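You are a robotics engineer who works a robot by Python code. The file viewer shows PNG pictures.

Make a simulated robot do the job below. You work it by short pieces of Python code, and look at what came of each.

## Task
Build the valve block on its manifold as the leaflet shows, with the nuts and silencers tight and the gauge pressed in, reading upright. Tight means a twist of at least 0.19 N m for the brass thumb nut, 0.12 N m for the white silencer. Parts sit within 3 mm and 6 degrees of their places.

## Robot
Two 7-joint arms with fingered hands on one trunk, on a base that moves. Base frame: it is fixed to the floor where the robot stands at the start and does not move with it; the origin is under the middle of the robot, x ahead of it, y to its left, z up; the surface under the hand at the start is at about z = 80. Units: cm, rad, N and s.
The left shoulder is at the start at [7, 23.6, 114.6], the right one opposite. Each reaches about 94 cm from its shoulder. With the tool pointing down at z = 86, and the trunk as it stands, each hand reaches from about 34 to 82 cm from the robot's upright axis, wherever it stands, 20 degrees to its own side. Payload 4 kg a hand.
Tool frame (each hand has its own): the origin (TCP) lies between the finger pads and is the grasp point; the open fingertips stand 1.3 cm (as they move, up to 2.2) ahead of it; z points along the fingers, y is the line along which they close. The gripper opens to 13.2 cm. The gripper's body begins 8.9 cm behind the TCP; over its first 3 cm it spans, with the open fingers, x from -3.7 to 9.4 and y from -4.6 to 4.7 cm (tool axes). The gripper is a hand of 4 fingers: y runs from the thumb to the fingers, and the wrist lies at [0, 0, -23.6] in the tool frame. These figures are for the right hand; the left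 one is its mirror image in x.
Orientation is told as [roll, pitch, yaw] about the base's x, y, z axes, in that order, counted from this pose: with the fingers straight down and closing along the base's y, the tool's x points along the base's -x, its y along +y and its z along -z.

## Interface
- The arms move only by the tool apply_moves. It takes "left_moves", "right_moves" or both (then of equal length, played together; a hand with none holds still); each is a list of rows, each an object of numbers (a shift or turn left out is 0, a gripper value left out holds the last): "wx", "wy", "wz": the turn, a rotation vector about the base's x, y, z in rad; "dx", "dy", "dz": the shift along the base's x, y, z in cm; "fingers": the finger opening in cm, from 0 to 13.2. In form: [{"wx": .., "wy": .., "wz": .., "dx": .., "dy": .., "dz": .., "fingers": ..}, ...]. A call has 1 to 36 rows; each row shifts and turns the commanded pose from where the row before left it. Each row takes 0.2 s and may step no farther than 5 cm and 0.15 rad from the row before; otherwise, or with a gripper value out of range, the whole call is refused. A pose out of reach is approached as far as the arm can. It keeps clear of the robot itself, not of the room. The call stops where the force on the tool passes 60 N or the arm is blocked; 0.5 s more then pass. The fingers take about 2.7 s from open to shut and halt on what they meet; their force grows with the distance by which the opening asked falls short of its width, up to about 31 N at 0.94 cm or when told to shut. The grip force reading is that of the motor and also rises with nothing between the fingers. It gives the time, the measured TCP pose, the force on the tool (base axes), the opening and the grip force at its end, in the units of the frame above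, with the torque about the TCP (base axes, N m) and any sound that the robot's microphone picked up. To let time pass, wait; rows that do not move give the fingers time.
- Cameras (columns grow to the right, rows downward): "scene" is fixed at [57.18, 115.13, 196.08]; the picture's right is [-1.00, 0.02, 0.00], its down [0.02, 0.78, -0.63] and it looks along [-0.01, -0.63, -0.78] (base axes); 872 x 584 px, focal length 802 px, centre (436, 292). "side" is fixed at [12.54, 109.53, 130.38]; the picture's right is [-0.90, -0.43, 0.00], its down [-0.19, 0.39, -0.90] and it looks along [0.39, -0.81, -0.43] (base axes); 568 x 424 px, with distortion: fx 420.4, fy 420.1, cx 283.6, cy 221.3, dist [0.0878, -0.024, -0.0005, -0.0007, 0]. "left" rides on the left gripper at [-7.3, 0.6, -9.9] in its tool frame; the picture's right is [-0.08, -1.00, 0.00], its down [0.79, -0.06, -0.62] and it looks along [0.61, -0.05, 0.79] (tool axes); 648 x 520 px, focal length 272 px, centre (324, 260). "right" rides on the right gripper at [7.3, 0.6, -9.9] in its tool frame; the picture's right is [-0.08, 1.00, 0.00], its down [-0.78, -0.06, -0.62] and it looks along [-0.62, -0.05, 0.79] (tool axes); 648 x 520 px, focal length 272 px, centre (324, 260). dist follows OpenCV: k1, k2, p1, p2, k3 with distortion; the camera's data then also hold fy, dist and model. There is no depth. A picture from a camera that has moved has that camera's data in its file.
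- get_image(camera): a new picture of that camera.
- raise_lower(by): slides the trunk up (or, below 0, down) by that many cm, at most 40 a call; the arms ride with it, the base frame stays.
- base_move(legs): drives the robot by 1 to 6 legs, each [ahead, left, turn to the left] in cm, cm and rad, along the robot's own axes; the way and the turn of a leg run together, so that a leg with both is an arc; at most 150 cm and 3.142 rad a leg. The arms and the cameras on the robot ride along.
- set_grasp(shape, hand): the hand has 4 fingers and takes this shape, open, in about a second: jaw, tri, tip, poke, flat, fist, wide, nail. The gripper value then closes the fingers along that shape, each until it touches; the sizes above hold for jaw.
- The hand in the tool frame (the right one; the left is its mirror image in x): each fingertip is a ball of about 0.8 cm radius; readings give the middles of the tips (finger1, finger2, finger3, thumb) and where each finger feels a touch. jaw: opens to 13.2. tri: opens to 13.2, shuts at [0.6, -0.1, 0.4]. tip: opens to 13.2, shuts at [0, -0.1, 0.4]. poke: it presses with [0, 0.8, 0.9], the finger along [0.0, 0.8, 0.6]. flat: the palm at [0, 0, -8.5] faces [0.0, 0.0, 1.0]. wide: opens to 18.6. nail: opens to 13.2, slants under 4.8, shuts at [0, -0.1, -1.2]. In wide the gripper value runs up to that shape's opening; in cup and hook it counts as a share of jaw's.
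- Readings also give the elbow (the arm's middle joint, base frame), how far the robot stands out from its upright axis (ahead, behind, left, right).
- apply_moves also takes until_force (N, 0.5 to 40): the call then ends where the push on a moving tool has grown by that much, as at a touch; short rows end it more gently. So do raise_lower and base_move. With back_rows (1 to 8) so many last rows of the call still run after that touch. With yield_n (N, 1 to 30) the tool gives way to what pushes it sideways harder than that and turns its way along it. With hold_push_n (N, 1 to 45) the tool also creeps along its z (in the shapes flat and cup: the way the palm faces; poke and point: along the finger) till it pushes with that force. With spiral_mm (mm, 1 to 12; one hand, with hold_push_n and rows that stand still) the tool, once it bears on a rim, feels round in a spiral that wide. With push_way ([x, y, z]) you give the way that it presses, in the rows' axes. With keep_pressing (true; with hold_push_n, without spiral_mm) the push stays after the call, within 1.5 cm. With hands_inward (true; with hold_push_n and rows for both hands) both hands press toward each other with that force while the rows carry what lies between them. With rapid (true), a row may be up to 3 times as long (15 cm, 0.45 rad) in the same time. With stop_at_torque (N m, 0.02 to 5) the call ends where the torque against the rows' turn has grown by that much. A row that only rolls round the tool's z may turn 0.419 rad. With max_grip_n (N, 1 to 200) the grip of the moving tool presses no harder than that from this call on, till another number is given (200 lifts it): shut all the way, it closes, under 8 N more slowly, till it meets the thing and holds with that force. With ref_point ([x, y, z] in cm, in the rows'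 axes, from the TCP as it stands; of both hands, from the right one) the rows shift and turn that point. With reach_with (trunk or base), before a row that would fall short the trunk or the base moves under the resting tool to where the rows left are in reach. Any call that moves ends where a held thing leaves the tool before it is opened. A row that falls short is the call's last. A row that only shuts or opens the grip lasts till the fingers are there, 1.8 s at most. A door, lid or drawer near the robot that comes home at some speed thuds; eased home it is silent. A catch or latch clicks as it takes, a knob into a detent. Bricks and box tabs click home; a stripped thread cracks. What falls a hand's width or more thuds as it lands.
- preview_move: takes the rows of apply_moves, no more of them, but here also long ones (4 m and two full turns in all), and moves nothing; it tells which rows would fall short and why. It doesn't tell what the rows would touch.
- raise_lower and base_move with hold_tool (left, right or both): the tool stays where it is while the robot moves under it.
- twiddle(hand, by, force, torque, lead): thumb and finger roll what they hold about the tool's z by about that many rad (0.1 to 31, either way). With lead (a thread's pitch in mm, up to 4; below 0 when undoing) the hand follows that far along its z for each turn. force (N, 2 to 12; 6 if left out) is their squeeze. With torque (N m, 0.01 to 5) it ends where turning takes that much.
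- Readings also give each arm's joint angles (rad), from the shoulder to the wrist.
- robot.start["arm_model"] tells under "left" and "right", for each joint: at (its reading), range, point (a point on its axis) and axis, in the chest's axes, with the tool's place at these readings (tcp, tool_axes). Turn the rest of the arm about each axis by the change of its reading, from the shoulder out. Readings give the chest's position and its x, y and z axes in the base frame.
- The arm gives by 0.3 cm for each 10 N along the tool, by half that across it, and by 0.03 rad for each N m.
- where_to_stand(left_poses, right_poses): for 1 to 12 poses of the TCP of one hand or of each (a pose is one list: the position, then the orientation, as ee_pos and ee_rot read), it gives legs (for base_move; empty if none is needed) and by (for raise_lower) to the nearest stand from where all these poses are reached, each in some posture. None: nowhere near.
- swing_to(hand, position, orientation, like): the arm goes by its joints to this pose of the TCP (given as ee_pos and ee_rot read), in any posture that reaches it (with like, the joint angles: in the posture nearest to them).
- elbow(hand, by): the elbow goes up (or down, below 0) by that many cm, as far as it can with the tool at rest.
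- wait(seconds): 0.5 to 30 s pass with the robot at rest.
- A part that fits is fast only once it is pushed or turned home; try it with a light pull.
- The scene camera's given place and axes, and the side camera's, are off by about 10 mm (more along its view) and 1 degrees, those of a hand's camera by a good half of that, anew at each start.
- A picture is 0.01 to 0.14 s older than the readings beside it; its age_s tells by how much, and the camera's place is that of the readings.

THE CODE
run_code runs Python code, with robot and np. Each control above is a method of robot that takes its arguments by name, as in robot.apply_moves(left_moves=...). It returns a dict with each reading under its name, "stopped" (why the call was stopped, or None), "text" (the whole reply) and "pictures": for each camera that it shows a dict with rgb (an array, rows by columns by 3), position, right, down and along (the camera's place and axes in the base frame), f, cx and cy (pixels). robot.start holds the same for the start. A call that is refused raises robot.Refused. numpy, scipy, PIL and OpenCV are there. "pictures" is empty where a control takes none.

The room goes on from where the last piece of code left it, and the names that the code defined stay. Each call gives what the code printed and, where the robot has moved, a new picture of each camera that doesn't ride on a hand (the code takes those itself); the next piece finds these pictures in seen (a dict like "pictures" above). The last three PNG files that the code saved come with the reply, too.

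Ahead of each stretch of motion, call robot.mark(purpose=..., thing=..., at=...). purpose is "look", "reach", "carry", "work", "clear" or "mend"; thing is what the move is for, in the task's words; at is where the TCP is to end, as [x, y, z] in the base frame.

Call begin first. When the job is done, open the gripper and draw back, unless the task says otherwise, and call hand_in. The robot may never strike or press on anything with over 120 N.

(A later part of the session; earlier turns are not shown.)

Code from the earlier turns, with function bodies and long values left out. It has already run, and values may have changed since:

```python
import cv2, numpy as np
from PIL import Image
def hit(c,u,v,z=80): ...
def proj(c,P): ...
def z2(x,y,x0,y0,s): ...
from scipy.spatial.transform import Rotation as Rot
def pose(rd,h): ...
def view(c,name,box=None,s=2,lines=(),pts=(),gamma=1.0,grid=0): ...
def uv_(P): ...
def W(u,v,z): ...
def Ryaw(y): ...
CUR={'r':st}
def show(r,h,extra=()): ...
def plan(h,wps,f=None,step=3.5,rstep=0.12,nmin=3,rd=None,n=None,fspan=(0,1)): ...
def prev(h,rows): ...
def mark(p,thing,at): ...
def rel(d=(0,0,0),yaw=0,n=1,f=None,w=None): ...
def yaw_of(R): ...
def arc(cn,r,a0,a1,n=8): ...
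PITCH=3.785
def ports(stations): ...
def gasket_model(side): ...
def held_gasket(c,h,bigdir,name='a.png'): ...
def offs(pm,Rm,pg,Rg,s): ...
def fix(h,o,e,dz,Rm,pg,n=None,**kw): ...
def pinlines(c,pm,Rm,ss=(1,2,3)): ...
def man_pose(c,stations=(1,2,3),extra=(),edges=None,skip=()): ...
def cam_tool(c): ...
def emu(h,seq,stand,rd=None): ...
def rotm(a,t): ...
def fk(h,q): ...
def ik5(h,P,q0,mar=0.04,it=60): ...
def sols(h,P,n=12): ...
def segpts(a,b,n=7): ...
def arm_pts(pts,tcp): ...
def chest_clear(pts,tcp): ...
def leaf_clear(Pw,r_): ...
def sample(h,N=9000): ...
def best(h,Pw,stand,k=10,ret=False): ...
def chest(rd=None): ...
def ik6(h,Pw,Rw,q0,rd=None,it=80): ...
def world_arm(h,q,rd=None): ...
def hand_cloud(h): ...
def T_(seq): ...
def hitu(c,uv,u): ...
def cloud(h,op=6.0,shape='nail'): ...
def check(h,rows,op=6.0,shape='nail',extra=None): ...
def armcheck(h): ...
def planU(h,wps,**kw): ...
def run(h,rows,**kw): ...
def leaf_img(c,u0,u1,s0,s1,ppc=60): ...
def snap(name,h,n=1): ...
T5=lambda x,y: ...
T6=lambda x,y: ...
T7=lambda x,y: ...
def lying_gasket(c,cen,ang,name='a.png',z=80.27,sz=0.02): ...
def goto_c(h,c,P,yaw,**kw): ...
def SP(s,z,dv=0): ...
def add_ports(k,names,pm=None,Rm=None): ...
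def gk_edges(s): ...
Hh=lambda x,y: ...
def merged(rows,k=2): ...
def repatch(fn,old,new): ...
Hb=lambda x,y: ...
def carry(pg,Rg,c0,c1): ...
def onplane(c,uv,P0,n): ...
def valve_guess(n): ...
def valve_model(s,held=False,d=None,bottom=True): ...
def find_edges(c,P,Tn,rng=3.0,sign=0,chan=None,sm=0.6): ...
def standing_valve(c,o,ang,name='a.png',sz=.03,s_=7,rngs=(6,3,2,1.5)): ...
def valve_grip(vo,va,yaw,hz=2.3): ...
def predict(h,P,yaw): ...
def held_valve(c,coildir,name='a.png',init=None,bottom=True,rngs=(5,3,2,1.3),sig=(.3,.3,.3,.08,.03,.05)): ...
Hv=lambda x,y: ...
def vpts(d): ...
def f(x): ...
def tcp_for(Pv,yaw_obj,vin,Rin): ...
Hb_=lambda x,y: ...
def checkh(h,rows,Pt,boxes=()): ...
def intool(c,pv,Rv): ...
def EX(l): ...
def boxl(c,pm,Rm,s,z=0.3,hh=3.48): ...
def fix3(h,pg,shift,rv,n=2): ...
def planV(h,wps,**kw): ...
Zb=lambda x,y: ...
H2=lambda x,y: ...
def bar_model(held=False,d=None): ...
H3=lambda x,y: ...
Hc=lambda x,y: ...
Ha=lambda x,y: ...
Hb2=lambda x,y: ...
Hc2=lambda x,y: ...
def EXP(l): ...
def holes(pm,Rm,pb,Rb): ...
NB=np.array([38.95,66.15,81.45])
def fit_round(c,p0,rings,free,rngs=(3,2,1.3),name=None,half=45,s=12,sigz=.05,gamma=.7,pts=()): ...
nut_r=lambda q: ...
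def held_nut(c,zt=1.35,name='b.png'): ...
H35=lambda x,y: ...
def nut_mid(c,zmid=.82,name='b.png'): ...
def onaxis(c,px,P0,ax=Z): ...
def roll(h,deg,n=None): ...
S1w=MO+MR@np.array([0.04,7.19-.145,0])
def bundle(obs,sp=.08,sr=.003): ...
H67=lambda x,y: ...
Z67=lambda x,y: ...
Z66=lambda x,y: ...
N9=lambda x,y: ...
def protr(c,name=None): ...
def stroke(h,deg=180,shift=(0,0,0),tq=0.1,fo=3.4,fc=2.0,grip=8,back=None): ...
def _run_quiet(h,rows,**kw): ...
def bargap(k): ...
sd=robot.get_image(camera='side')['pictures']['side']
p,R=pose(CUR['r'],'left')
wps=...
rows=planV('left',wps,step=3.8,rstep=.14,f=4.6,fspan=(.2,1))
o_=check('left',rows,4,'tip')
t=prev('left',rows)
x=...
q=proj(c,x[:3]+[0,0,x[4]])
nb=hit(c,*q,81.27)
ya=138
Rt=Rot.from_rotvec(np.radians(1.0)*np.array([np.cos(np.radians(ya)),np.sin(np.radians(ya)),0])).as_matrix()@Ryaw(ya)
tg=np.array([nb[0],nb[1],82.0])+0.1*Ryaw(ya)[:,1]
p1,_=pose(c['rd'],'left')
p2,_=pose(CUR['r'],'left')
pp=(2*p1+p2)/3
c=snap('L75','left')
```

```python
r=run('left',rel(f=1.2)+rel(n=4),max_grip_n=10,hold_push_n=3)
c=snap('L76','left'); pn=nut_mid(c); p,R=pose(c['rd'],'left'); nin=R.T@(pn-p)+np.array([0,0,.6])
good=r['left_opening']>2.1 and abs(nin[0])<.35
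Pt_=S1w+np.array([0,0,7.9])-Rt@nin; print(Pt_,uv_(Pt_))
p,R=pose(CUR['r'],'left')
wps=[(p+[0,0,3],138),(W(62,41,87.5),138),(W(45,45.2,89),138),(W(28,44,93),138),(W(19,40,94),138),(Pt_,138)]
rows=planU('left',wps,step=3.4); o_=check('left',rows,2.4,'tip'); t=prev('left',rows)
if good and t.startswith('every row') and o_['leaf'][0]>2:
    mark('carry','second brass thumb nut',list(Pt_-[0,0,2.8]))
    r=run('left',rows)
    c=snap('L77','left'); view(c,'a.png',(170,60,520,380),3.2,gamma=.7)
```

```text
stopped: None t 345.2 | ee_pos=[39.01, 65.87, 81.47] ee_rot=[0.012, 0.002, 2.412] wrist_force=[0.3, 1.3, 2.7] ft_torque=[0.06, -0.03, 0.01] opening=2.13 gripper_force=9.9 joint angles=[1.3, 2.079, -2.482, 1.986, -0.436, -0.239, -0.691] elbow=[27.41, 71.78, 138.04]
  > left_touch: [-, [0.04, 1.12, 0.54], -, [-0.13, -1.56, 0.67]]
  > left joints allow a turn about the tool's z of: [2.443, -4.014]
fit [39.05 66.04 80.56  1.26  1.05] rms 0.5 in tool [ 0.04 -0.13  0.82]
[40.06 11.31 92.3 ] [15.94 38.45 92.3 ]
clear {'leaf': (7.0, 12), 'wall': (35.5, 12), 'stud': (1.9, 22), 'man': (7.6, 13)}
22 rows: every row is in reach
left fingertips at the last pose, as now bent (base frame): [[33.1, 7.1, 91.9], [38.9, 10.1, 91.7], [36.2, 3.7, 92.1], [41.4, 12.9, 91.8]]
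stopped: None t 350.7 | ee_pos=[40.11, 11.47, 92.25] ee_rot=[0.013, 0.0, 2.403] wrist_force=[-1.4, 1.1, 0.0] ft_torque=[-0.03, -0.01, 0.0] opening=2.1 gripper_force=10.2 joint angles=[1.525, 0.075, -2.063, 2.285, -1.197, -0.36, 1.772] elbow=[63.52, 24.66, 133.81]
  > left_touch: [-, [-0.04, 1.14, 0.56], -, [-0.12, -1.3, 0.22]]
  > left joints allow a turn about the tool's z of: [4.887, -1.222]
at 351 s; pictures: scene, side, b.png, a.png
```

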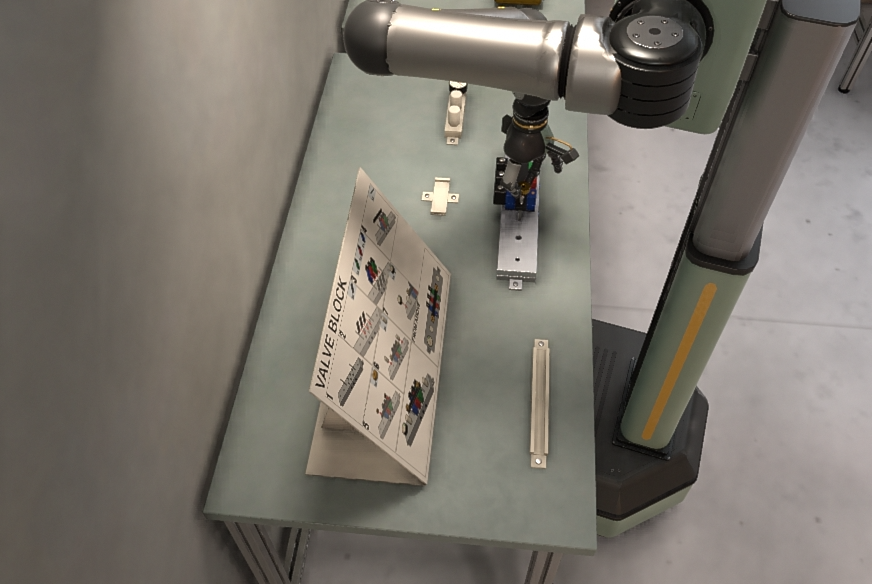

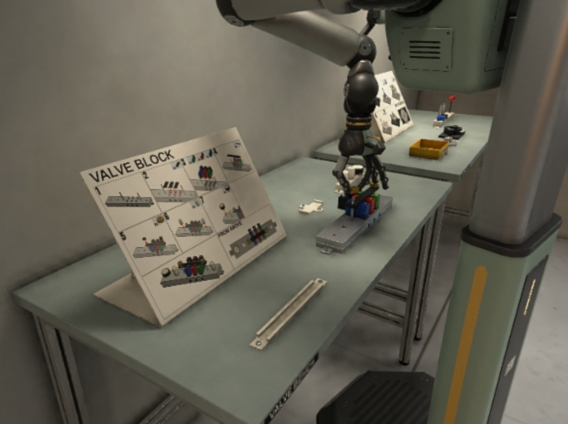

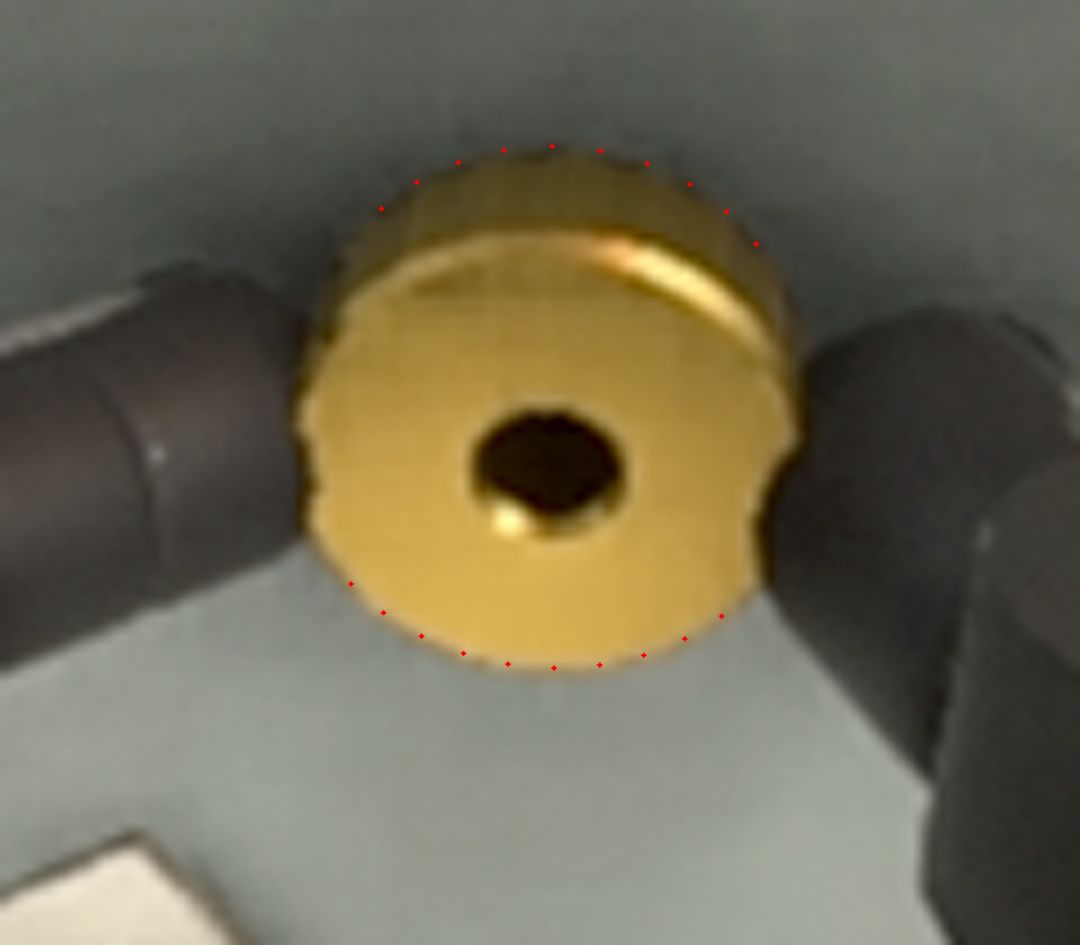

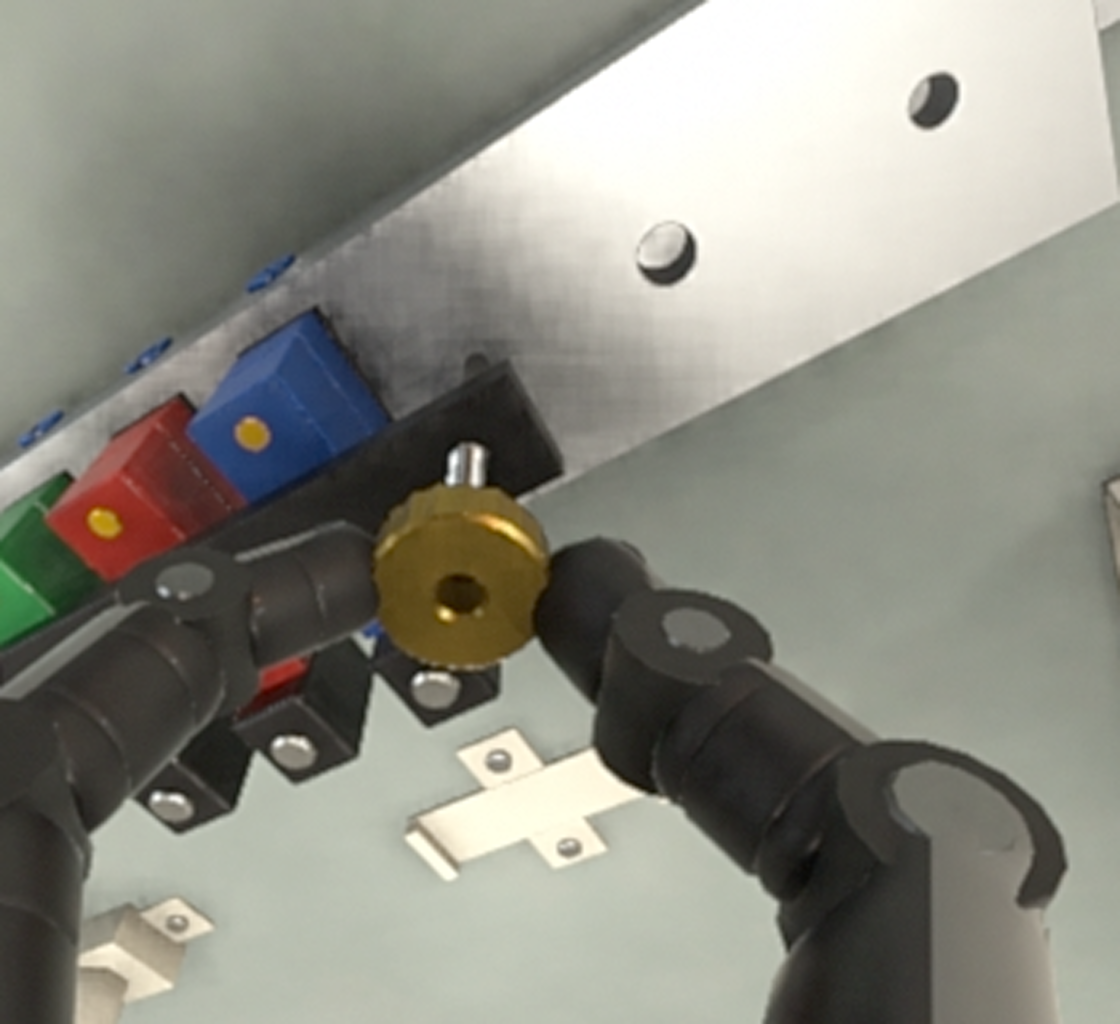

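```python
H32=lambda x,y:z2(x,y,170,60,3.2)
ex=EXP([((0,11.75,-.1),H32(666,253)),((0,17.14,-.1),H32(933,99)),((-2.19,PITCH,3.9),H32(252,434)),((-2.19,0,3.9),H32(104,523)),((4.18,PITCH,4.85),H32(434,691)),((4.18,0.05,4.85),H32(292,753)),((4.18,-PITCH,4.85),H32(170,806))])
pm,Rm=man_pose(c,(),extra=ex)
for P,px in ex: print(P,proj(c,pm+Rm@P)-px)
pn=nut_mid(c)
o=Rm.T@(pn-pm)-np.array([0,7.19,6.5+.6]); print('nut against stud tip',o)
view(c,'a.png',(280,160,360,280),11,gamma=.7,lines=[proj(c,pm+arc((0,7.19,z_),r_,0,360,30)[0]@Rm.T) for z_,r_ in((-.1,.3),(4.6,.3),(4.6,.4),(5.4,.3),(6.5,.3))])
```

```text
manifold fit 7 rms 2.09 shift [-0.12 -0.17  0.11] rot deg [-0.04  0.55 -0.05]
[ 0.   11.75 -0.1 ] [-0.29  0.48]
[ 0.   17.14 -0.1 ] [0.15 0.05]
[-2.19  3.79  3.9 ] [-0.44 -0.45]
[-2.19  0.    3.9 ] [-0.01 -0.38]
[4.18 3.79 4.85] [-0.11  0.11]
[4.18 0.05 4.85] [ 1.44 -0.16]
[ 4.18 -3.79  4.85] [0.64 0.63]
fit [40.15 11.36 91.45  1.23  1.2 ] rms 1.03 in tool [ 0.08 -0.12  0.82]
nut against stud tip [0.07 0.02 1.28]
at 351 s; pictures: b.png, a.png
```

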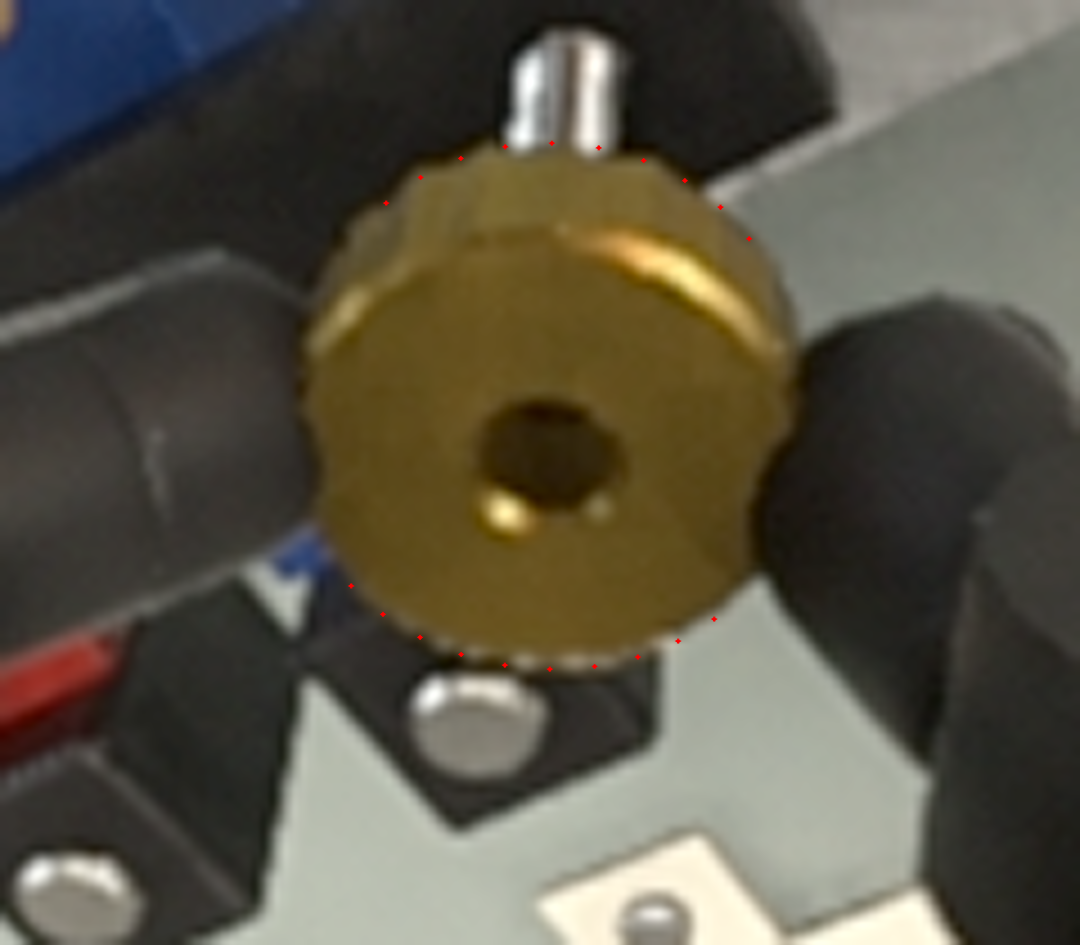

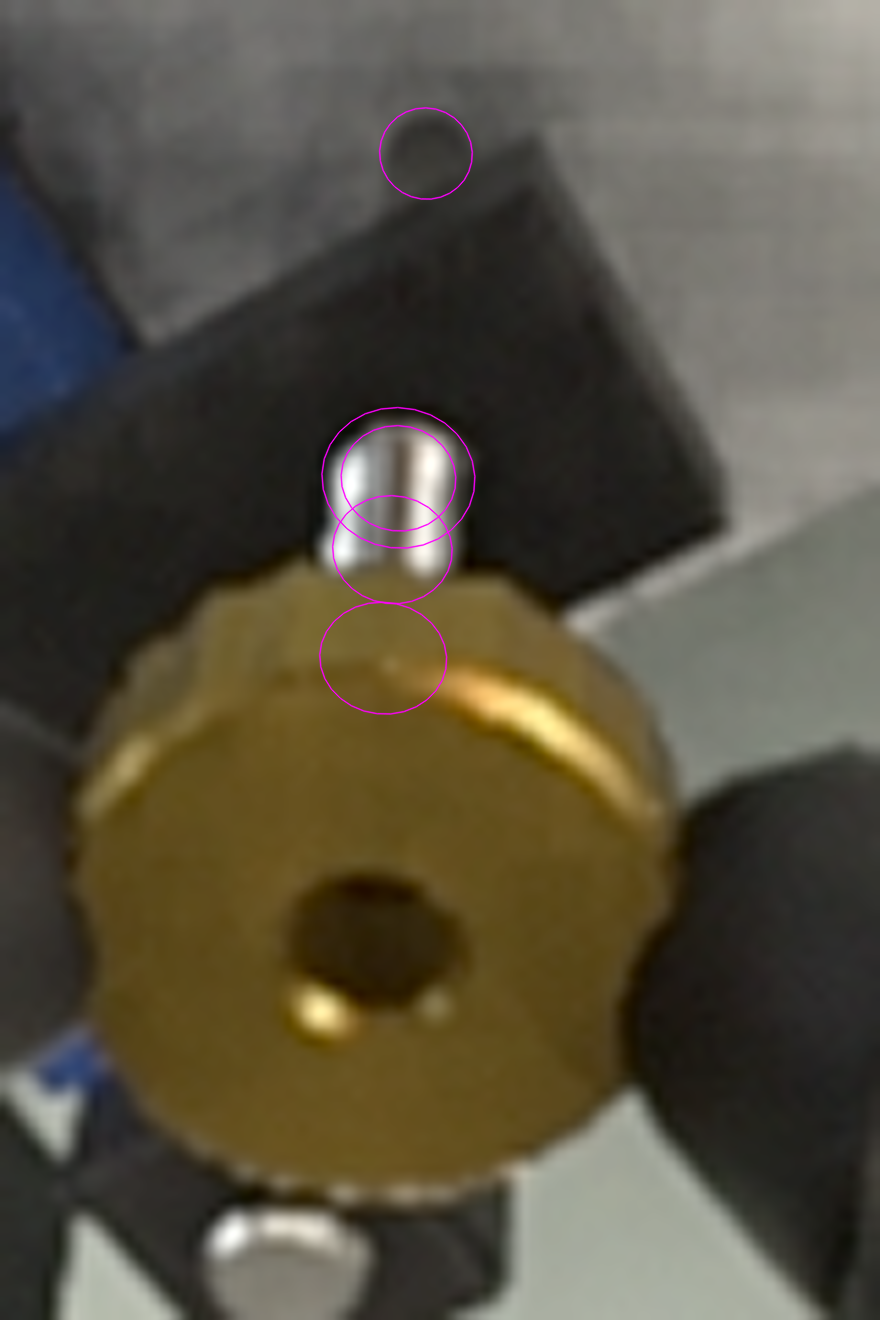

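```python
rows=rel(Rm@np.array([-0.06,-0.02,-0.8]),n=2)+rel((0,0,-2.4),n=10)
r=run('left',rows,until_force=2.8)
c=snap('L78','left'); view(c,'a.png',(252,186,372,301),9,gamma=.6)
```

```text
stopped: stopped in row 6 (left hand): the force on the tool changed by as much as was asked; the commanded pose now lies on the row's line, as far along as the tool got t 352.3 | ee_pos=[40.09, 11.22, 90.91] ee_rot=[0.013, 0.0, 2.403] wrist_force=[0.3, 0.1, 0.8] ft_torque=[0.01, -0.07, -0.02] opening=2.09 gripper_force=10.0 joint angles=[1.494, 0.07, -2.087, 2.257, -1.187, -0.389, 1.749] elbow=[63.17, 24.86, 132.66]
  > left_touch: [-, [0.02, 1.09, 0.48], -, [-0.06, -1.29, 0.32]]
  > left joints allow a turn about the tool's z of: [4.887, -1.222]
  > stopped in row 6 (left hand): the force on the tool changed by as much as was asked; the commanded pose now lies on the row's line, as far along as the tool got
at 352 s; pictures: scene, side, a.png
```

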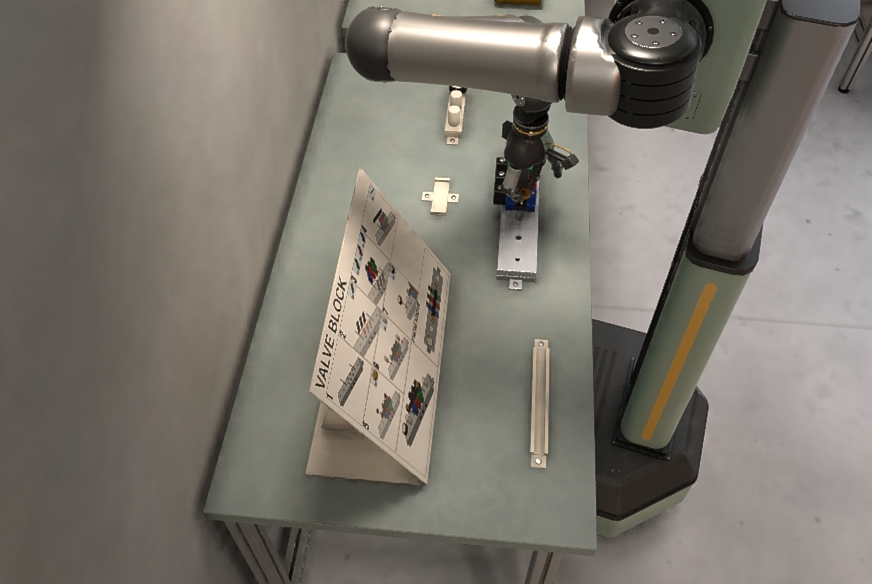

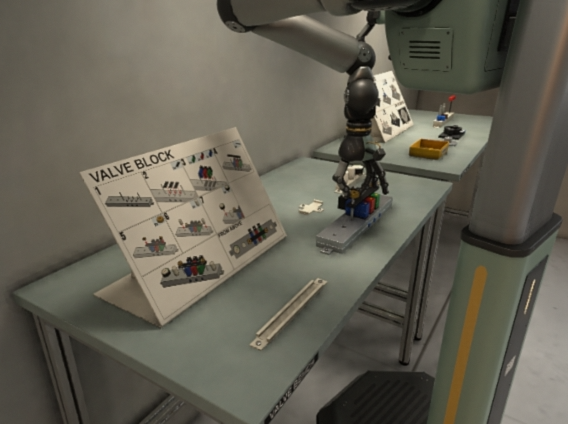

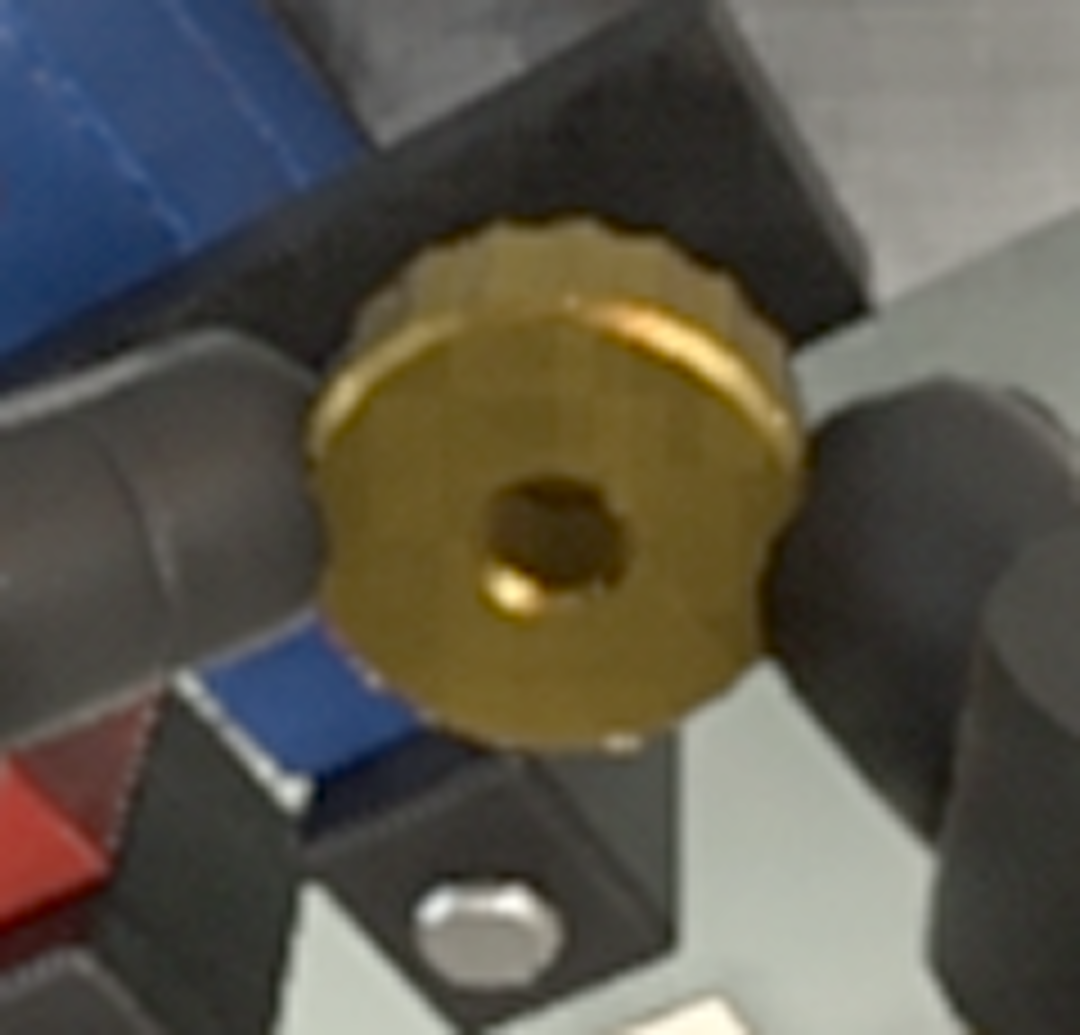

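```python
view(c,'a.png',(170,60,520,380),3.2,gamma=.7)
pn=nut_mid(c)
```

```text
fit [40.03 11.28 90.29  1.24  1.16] rms 0.69 in tool [ 0.08 -0.12  0.82]
at 352 s; pictures: a.png, b.png
```

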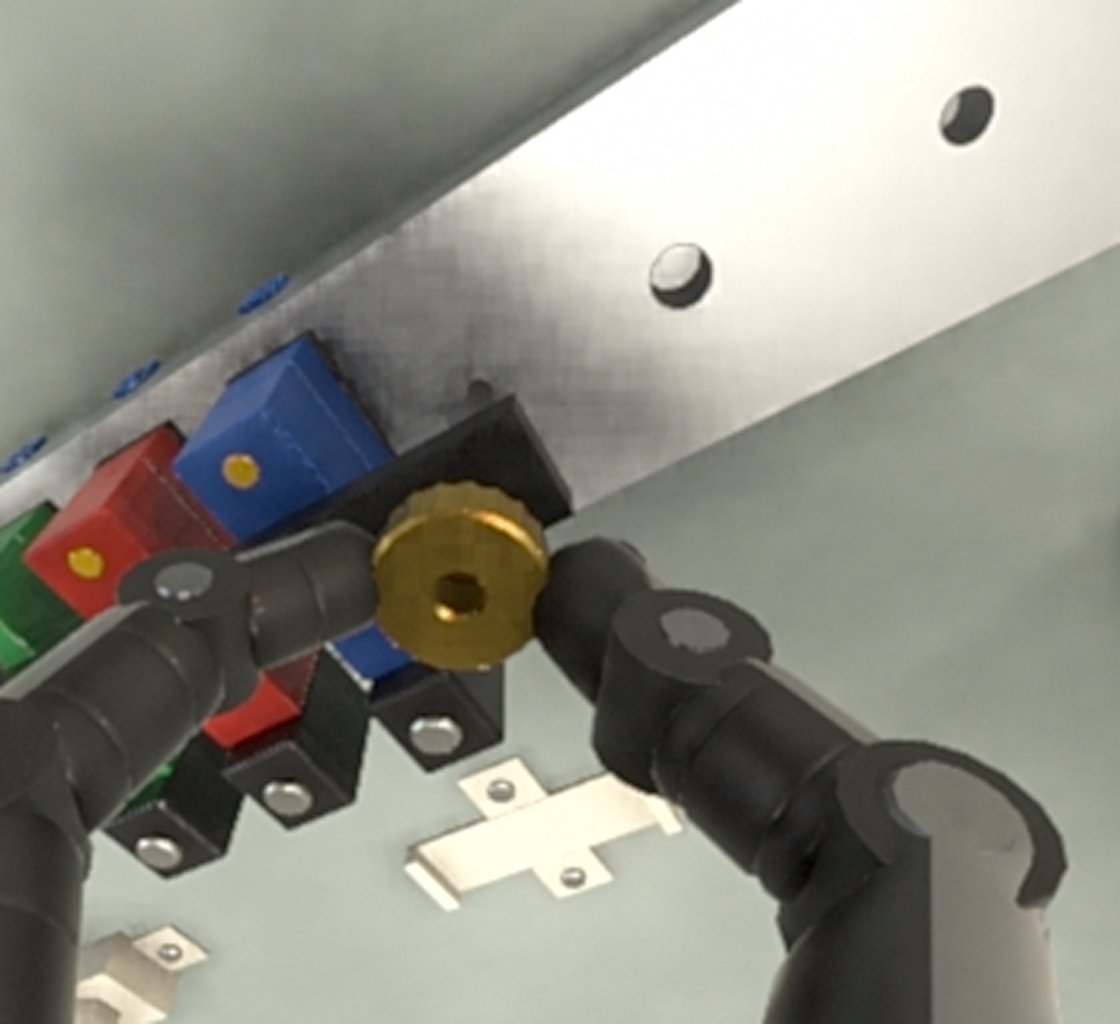

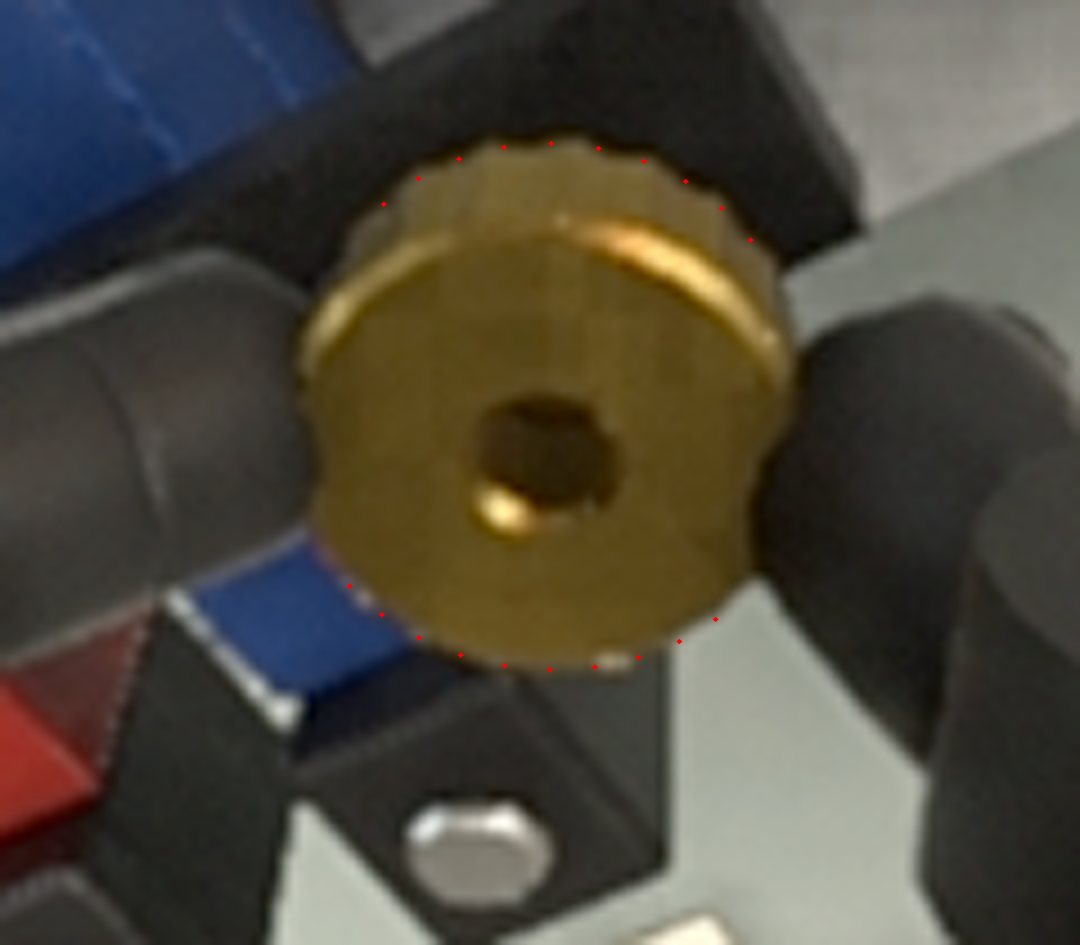

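```python
ex=EXP([((0,11.75,-.1),H32(681,275)),((0,17.14,-.1),H32(967,115)),((-2.19,PITCH,3.9),H32(240,471)),((-2.19,0,3.9),H32(86,563)),((4.18,PITCH,4.85),H32(436,737)),((4.18,0.05,4.85),H32(287,799)),((4.18,-PITCH,4.85),H32(159,854))])
pm,Rm=man_pose(c,(),extra=ex)
for P,px in ex: print(P,proj(c,pm+Rm@P)-px)
o=Rm.T@(pn-pm)-np.array([0,7.19,6.5+.6]); print('nut against stud tip',o)
p,R=pose(c['rd'],'left'); print('in tool',R.T@Rm@o)
```

```text
manifold fit 7 rms 1.8 shift [-0.06 -0.22  0.26] rot deg [-0.04  0.48  0.07]
[ 0.   11.75 -0.1 ] [-0.37  0.85]
[ 0.   17.14 -0.1 ] [ 0.1  -0.04]
[-2.19  3.79  3.9 ] [ 0.04 -0.33]
[-2.19  0.    3.9 ] [-0.14 -0.4 ]
[4.18 3.79 4.85] [-0.37  0.2 ]
[4.18 0.05 4.85] [ 1.13 -0.01]
[ 4.18 -3.79  4.85] [0.44 0.11]
nut against stud tip [-0.07 -0.03 -0.04]
in tool [-0.04  0.07  0.04]
at 352 s; pictures: none, as the robot has not moved
```

```python
rows=rel(Rm@np.array([0.09,0.04,0.08]))+rel((0,0,-1.7),n=9)
r=run('left',rows,until_force=2.8)
c=snap('L79','left'); view(c,'a.png',(252,186,372,301),9,gamma=.6)
```

```text
stopped: stopped in row 10 (left hand): the force on the tool changed by as much as was asked; the commanded pose now lies on the row's line, as far along as the tool got t 354.8 | ee_pos=[40.26, 11.31, 89.65] ee_rot=[0.015, 0.002, 2.403] wrist_force=[1.5, -2.3, -0.8] ft_torque=[-0.04, 0.02, 0.0] opening=2.06 gripper_force=10.1 joint angles=[1.464, 0.077, -2.11, 2.225, -1.168, -0.417, 1.709] elbow=[62.97, 24.98, 131.62]
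  > left_touch: [-, [0.07, 1.19, 0.53], -, [-0.18, -1.13, 0.31]]
  > left joints allow a turn about the tool's z of: [4.887, -1.222]
  > stopped in row 10 (left hand): the force on the tool changed by as much as was asked; the commanded pose now lies on the row's line, as far along as the tool got
at 355 s; pictures: scene, side, a.png
```

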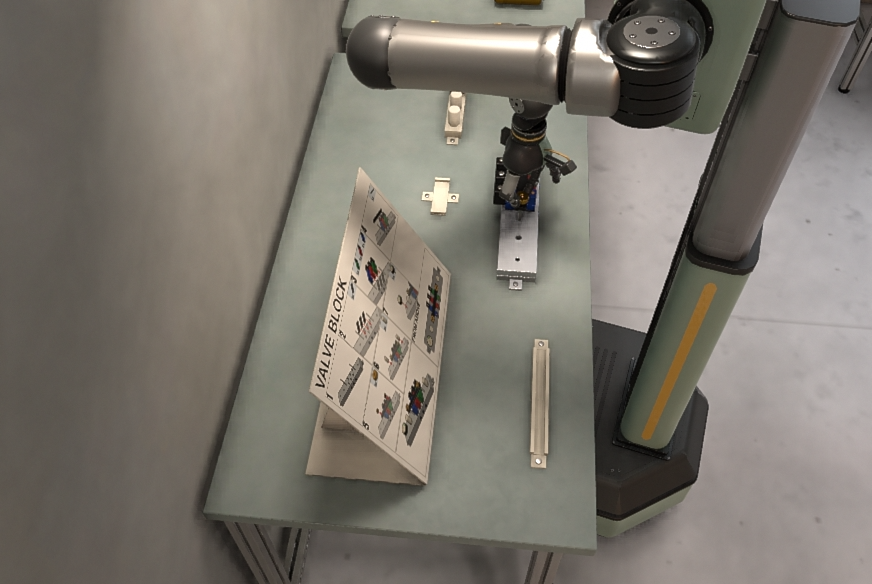

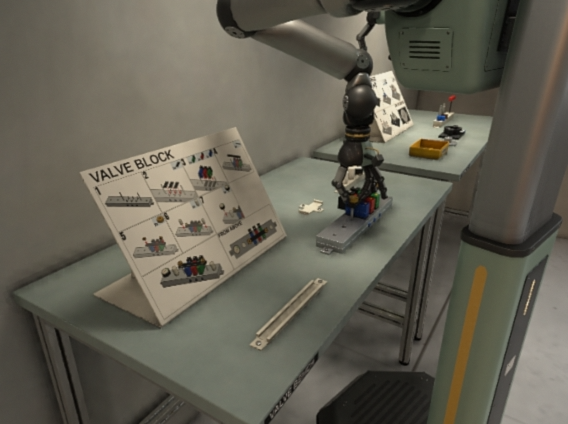

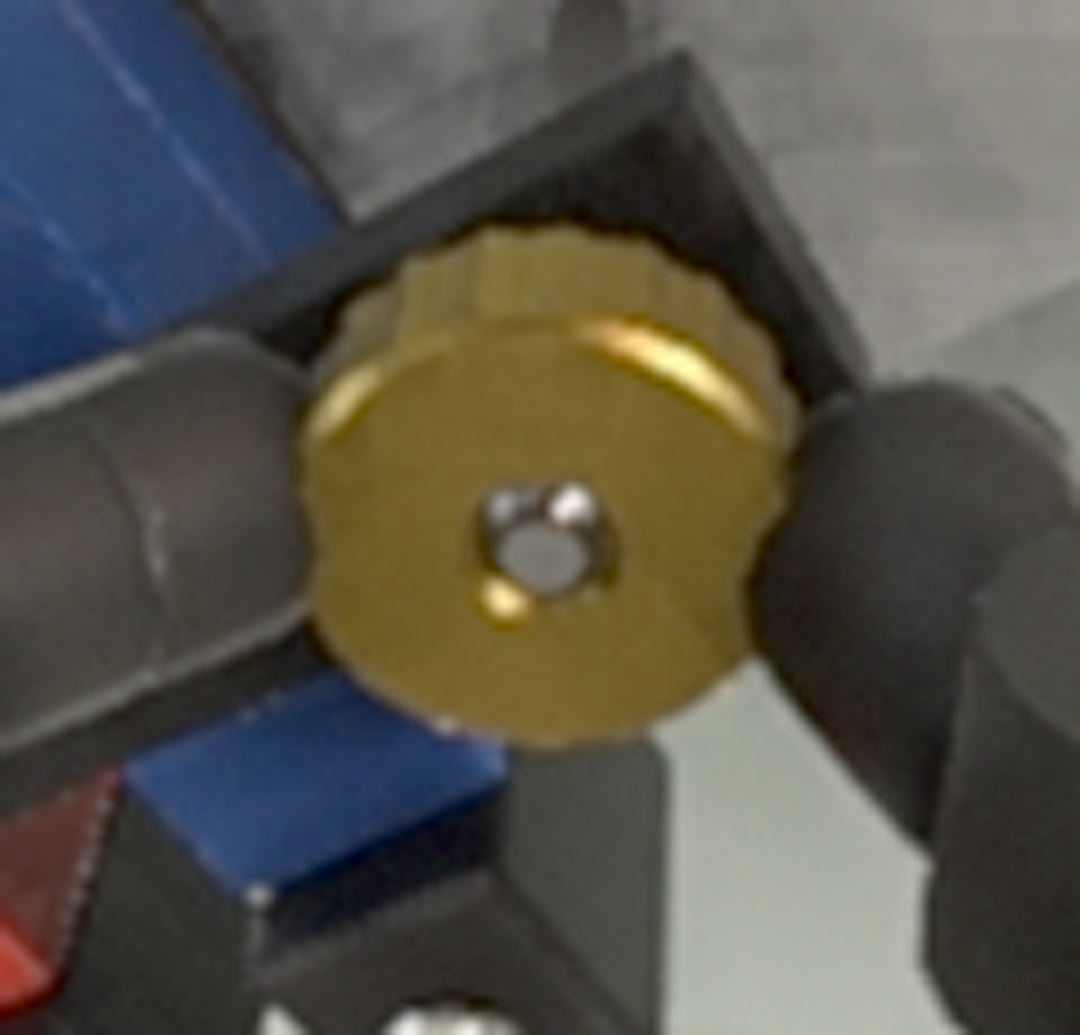

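```python
p,R=pose(CUR['r'],'left'); mark('work','second brass thumb nut',list(p-[0,0,.4]))
w=Rot.from_matrix(Ryaw(yaw_of(R))@R.T).as_rotvec()
r=_run_quiet('left',rel((0.04,-0.06,0),w=w)+rel(n=11,yaw=-252),hold_push_n=2,stop_at_torque=0.1); show(r,'left')
c=snap('L80','left'); ims=[protr(c)]
if not r['stopped']:
    F=np.array(r['left_wrist_force']); sh=np.array([0.015*F[0],0.015*F[1],89.35-r['left_ee_pos'][2]])
    for k in range(2):
        r=stroke('left',deg=252,shift=sh,fc=1.7,tq=0.08); c=snap('L80_%d'%k,'left'); ims.append(protr(c))
        F=np.array(r['left_wrist_force']); sh=np.array([0.015*F[0],0.015*F[1],0])
        if r['stopped'] or r['left_opening']<1.9: break
Image.fromarray(np.hstack(ims)).save('a.png'); view(c,'b.png',(170,60,520,380),3.2,gamma=.6)
```

```text
stopped: None t 358.1 | ee_pos=[40.13, 11.45, 89.54] ee_rot=[0.002, 0.002, -2.0] wrist_force=[0.2, 2.9, 1.9] ft_torque=[-0.02, -0.05, 0.03] opening=2.06 gripper_force=10.4 joint angles=[1.737, -0.161, -2.358, 2.241, -0.799, -0.325, -2.583] elbow=[59.79, 18.27, 140.16]
  > left_touch: [-, [0.03, 1.04, 0.53], -, [-0.02, -1.25, 0.28]]
  > left joints allow a turn about the tool's z of: [0.349, -5.76]
t 365.1 grip at [40.08, 11.51, 89.27] [0.4, 0.6, 0.0] 2.18 | end [40.19, 11.31, 89.23] yaw -114 [-0.8, 1.5, 0.5] [0.0, -0.05, 0.0] 2.09 None []
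t 372.7 grip at [40.18, 11.49, 89.27] [1.0, -0.7, 0.0] 2.35 | end [40.18, 11.49, 89.29] yaw -114 [-1.7, 0.9, 0.8] [-0.04, 0.01, 0.04] 2.28 None []
at 373 s; pictures: scene, side, a.png, b.png
```

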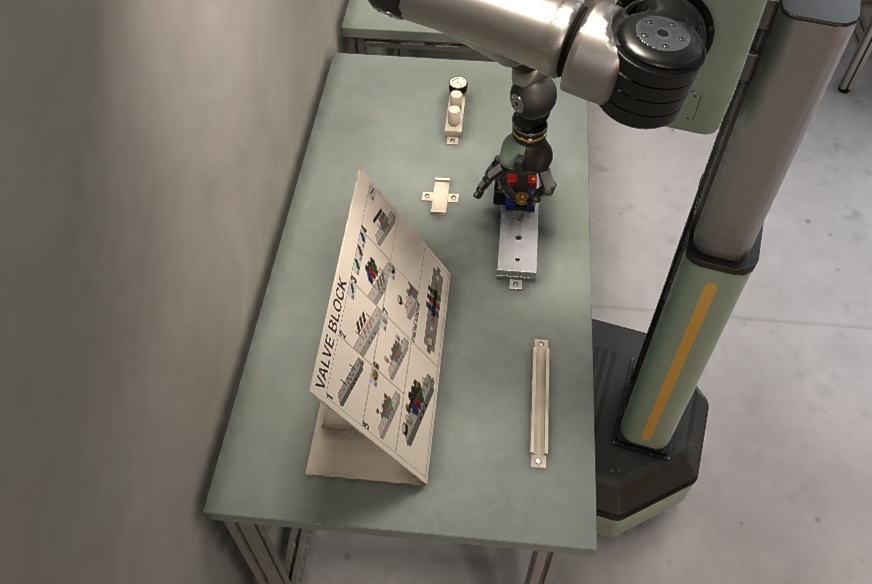

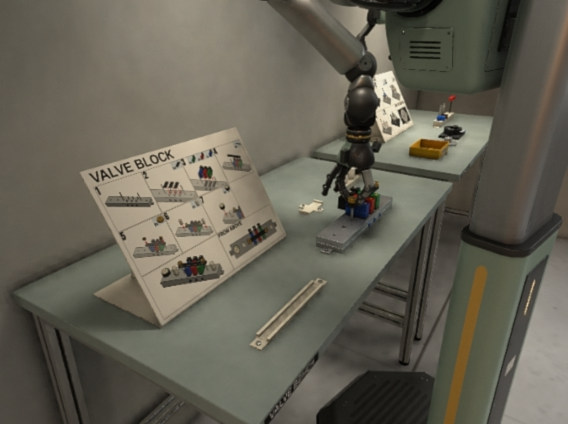

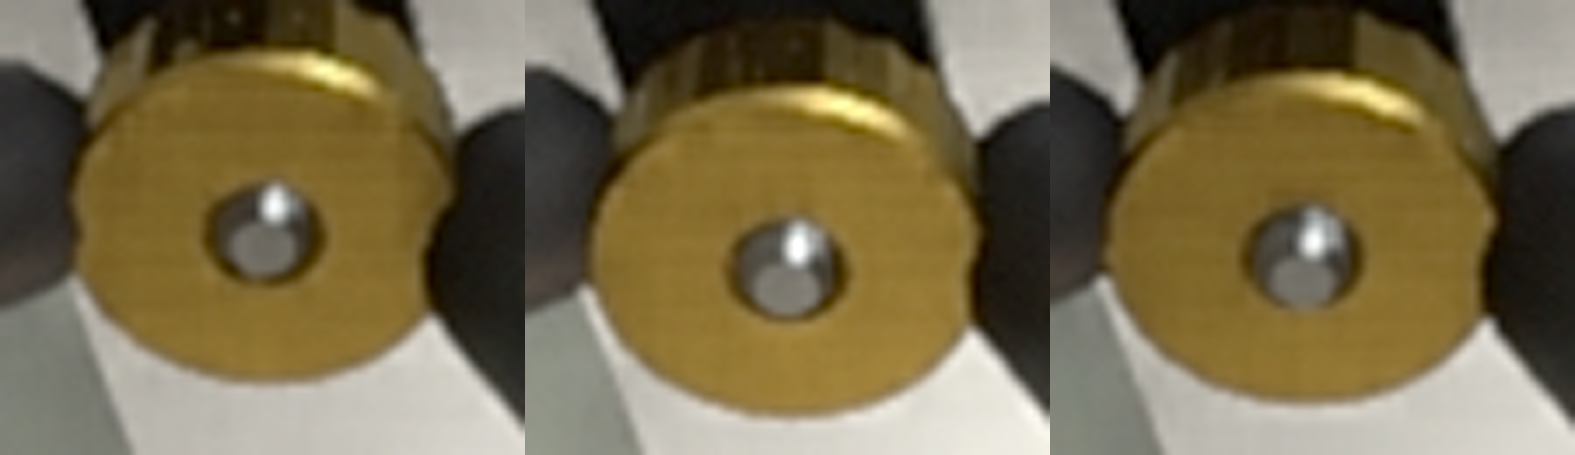

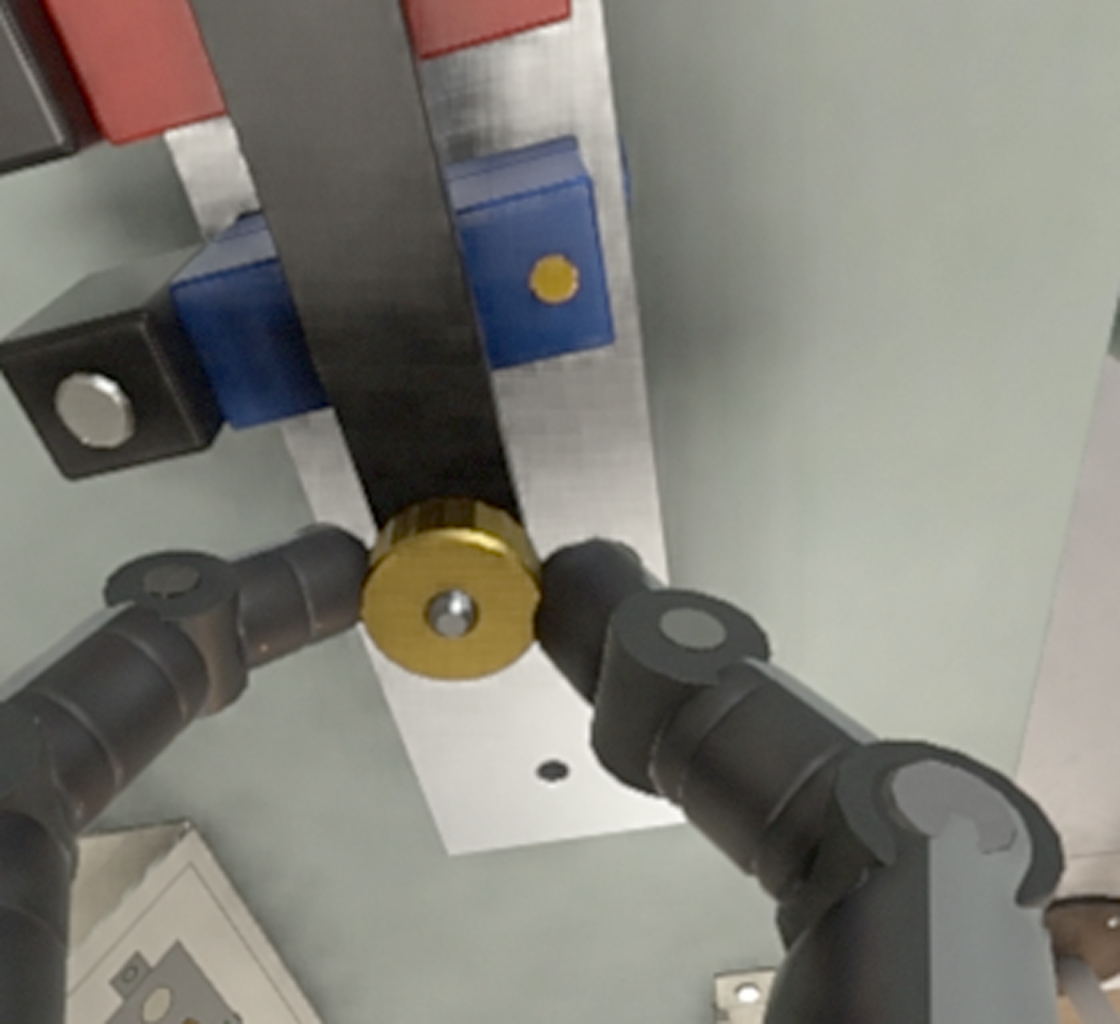

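```python
import inspect
mark('work','brass thumb nut',[40.18,11.45,89.25])
for k in range(2):
    F=np.array(CUR['r']['left_wrist_force']); sh=(0.015*F[0],0.015*F[1],-0.05)
    r=stroke('left',deg=252,shift=sh,fc=1.7,tq=0.08)
    if r['stopped']: break
c=snap('n1_5','left'); protr(c,'a.png')
s=robot.get_image(camera='side')['pictures']['side']; view(s,'b.png',(335,170,395,225),16)
```

```text
t 383.3 grip at [40.0, 11.62, 89.23] [-1.9, 3.4, 0.7] 2.6 | end [41.2, 11.63, 89.12] yaw 19 [8.9, 1.9, -0.5] [0.05, -0.03, -0.04] 2.0 stopped in row 7 (left hand): the torque grew by the amount asked; the commanded pose is now the measured one []
at 383 s; pictures: scene, side, a.png, b.png
```

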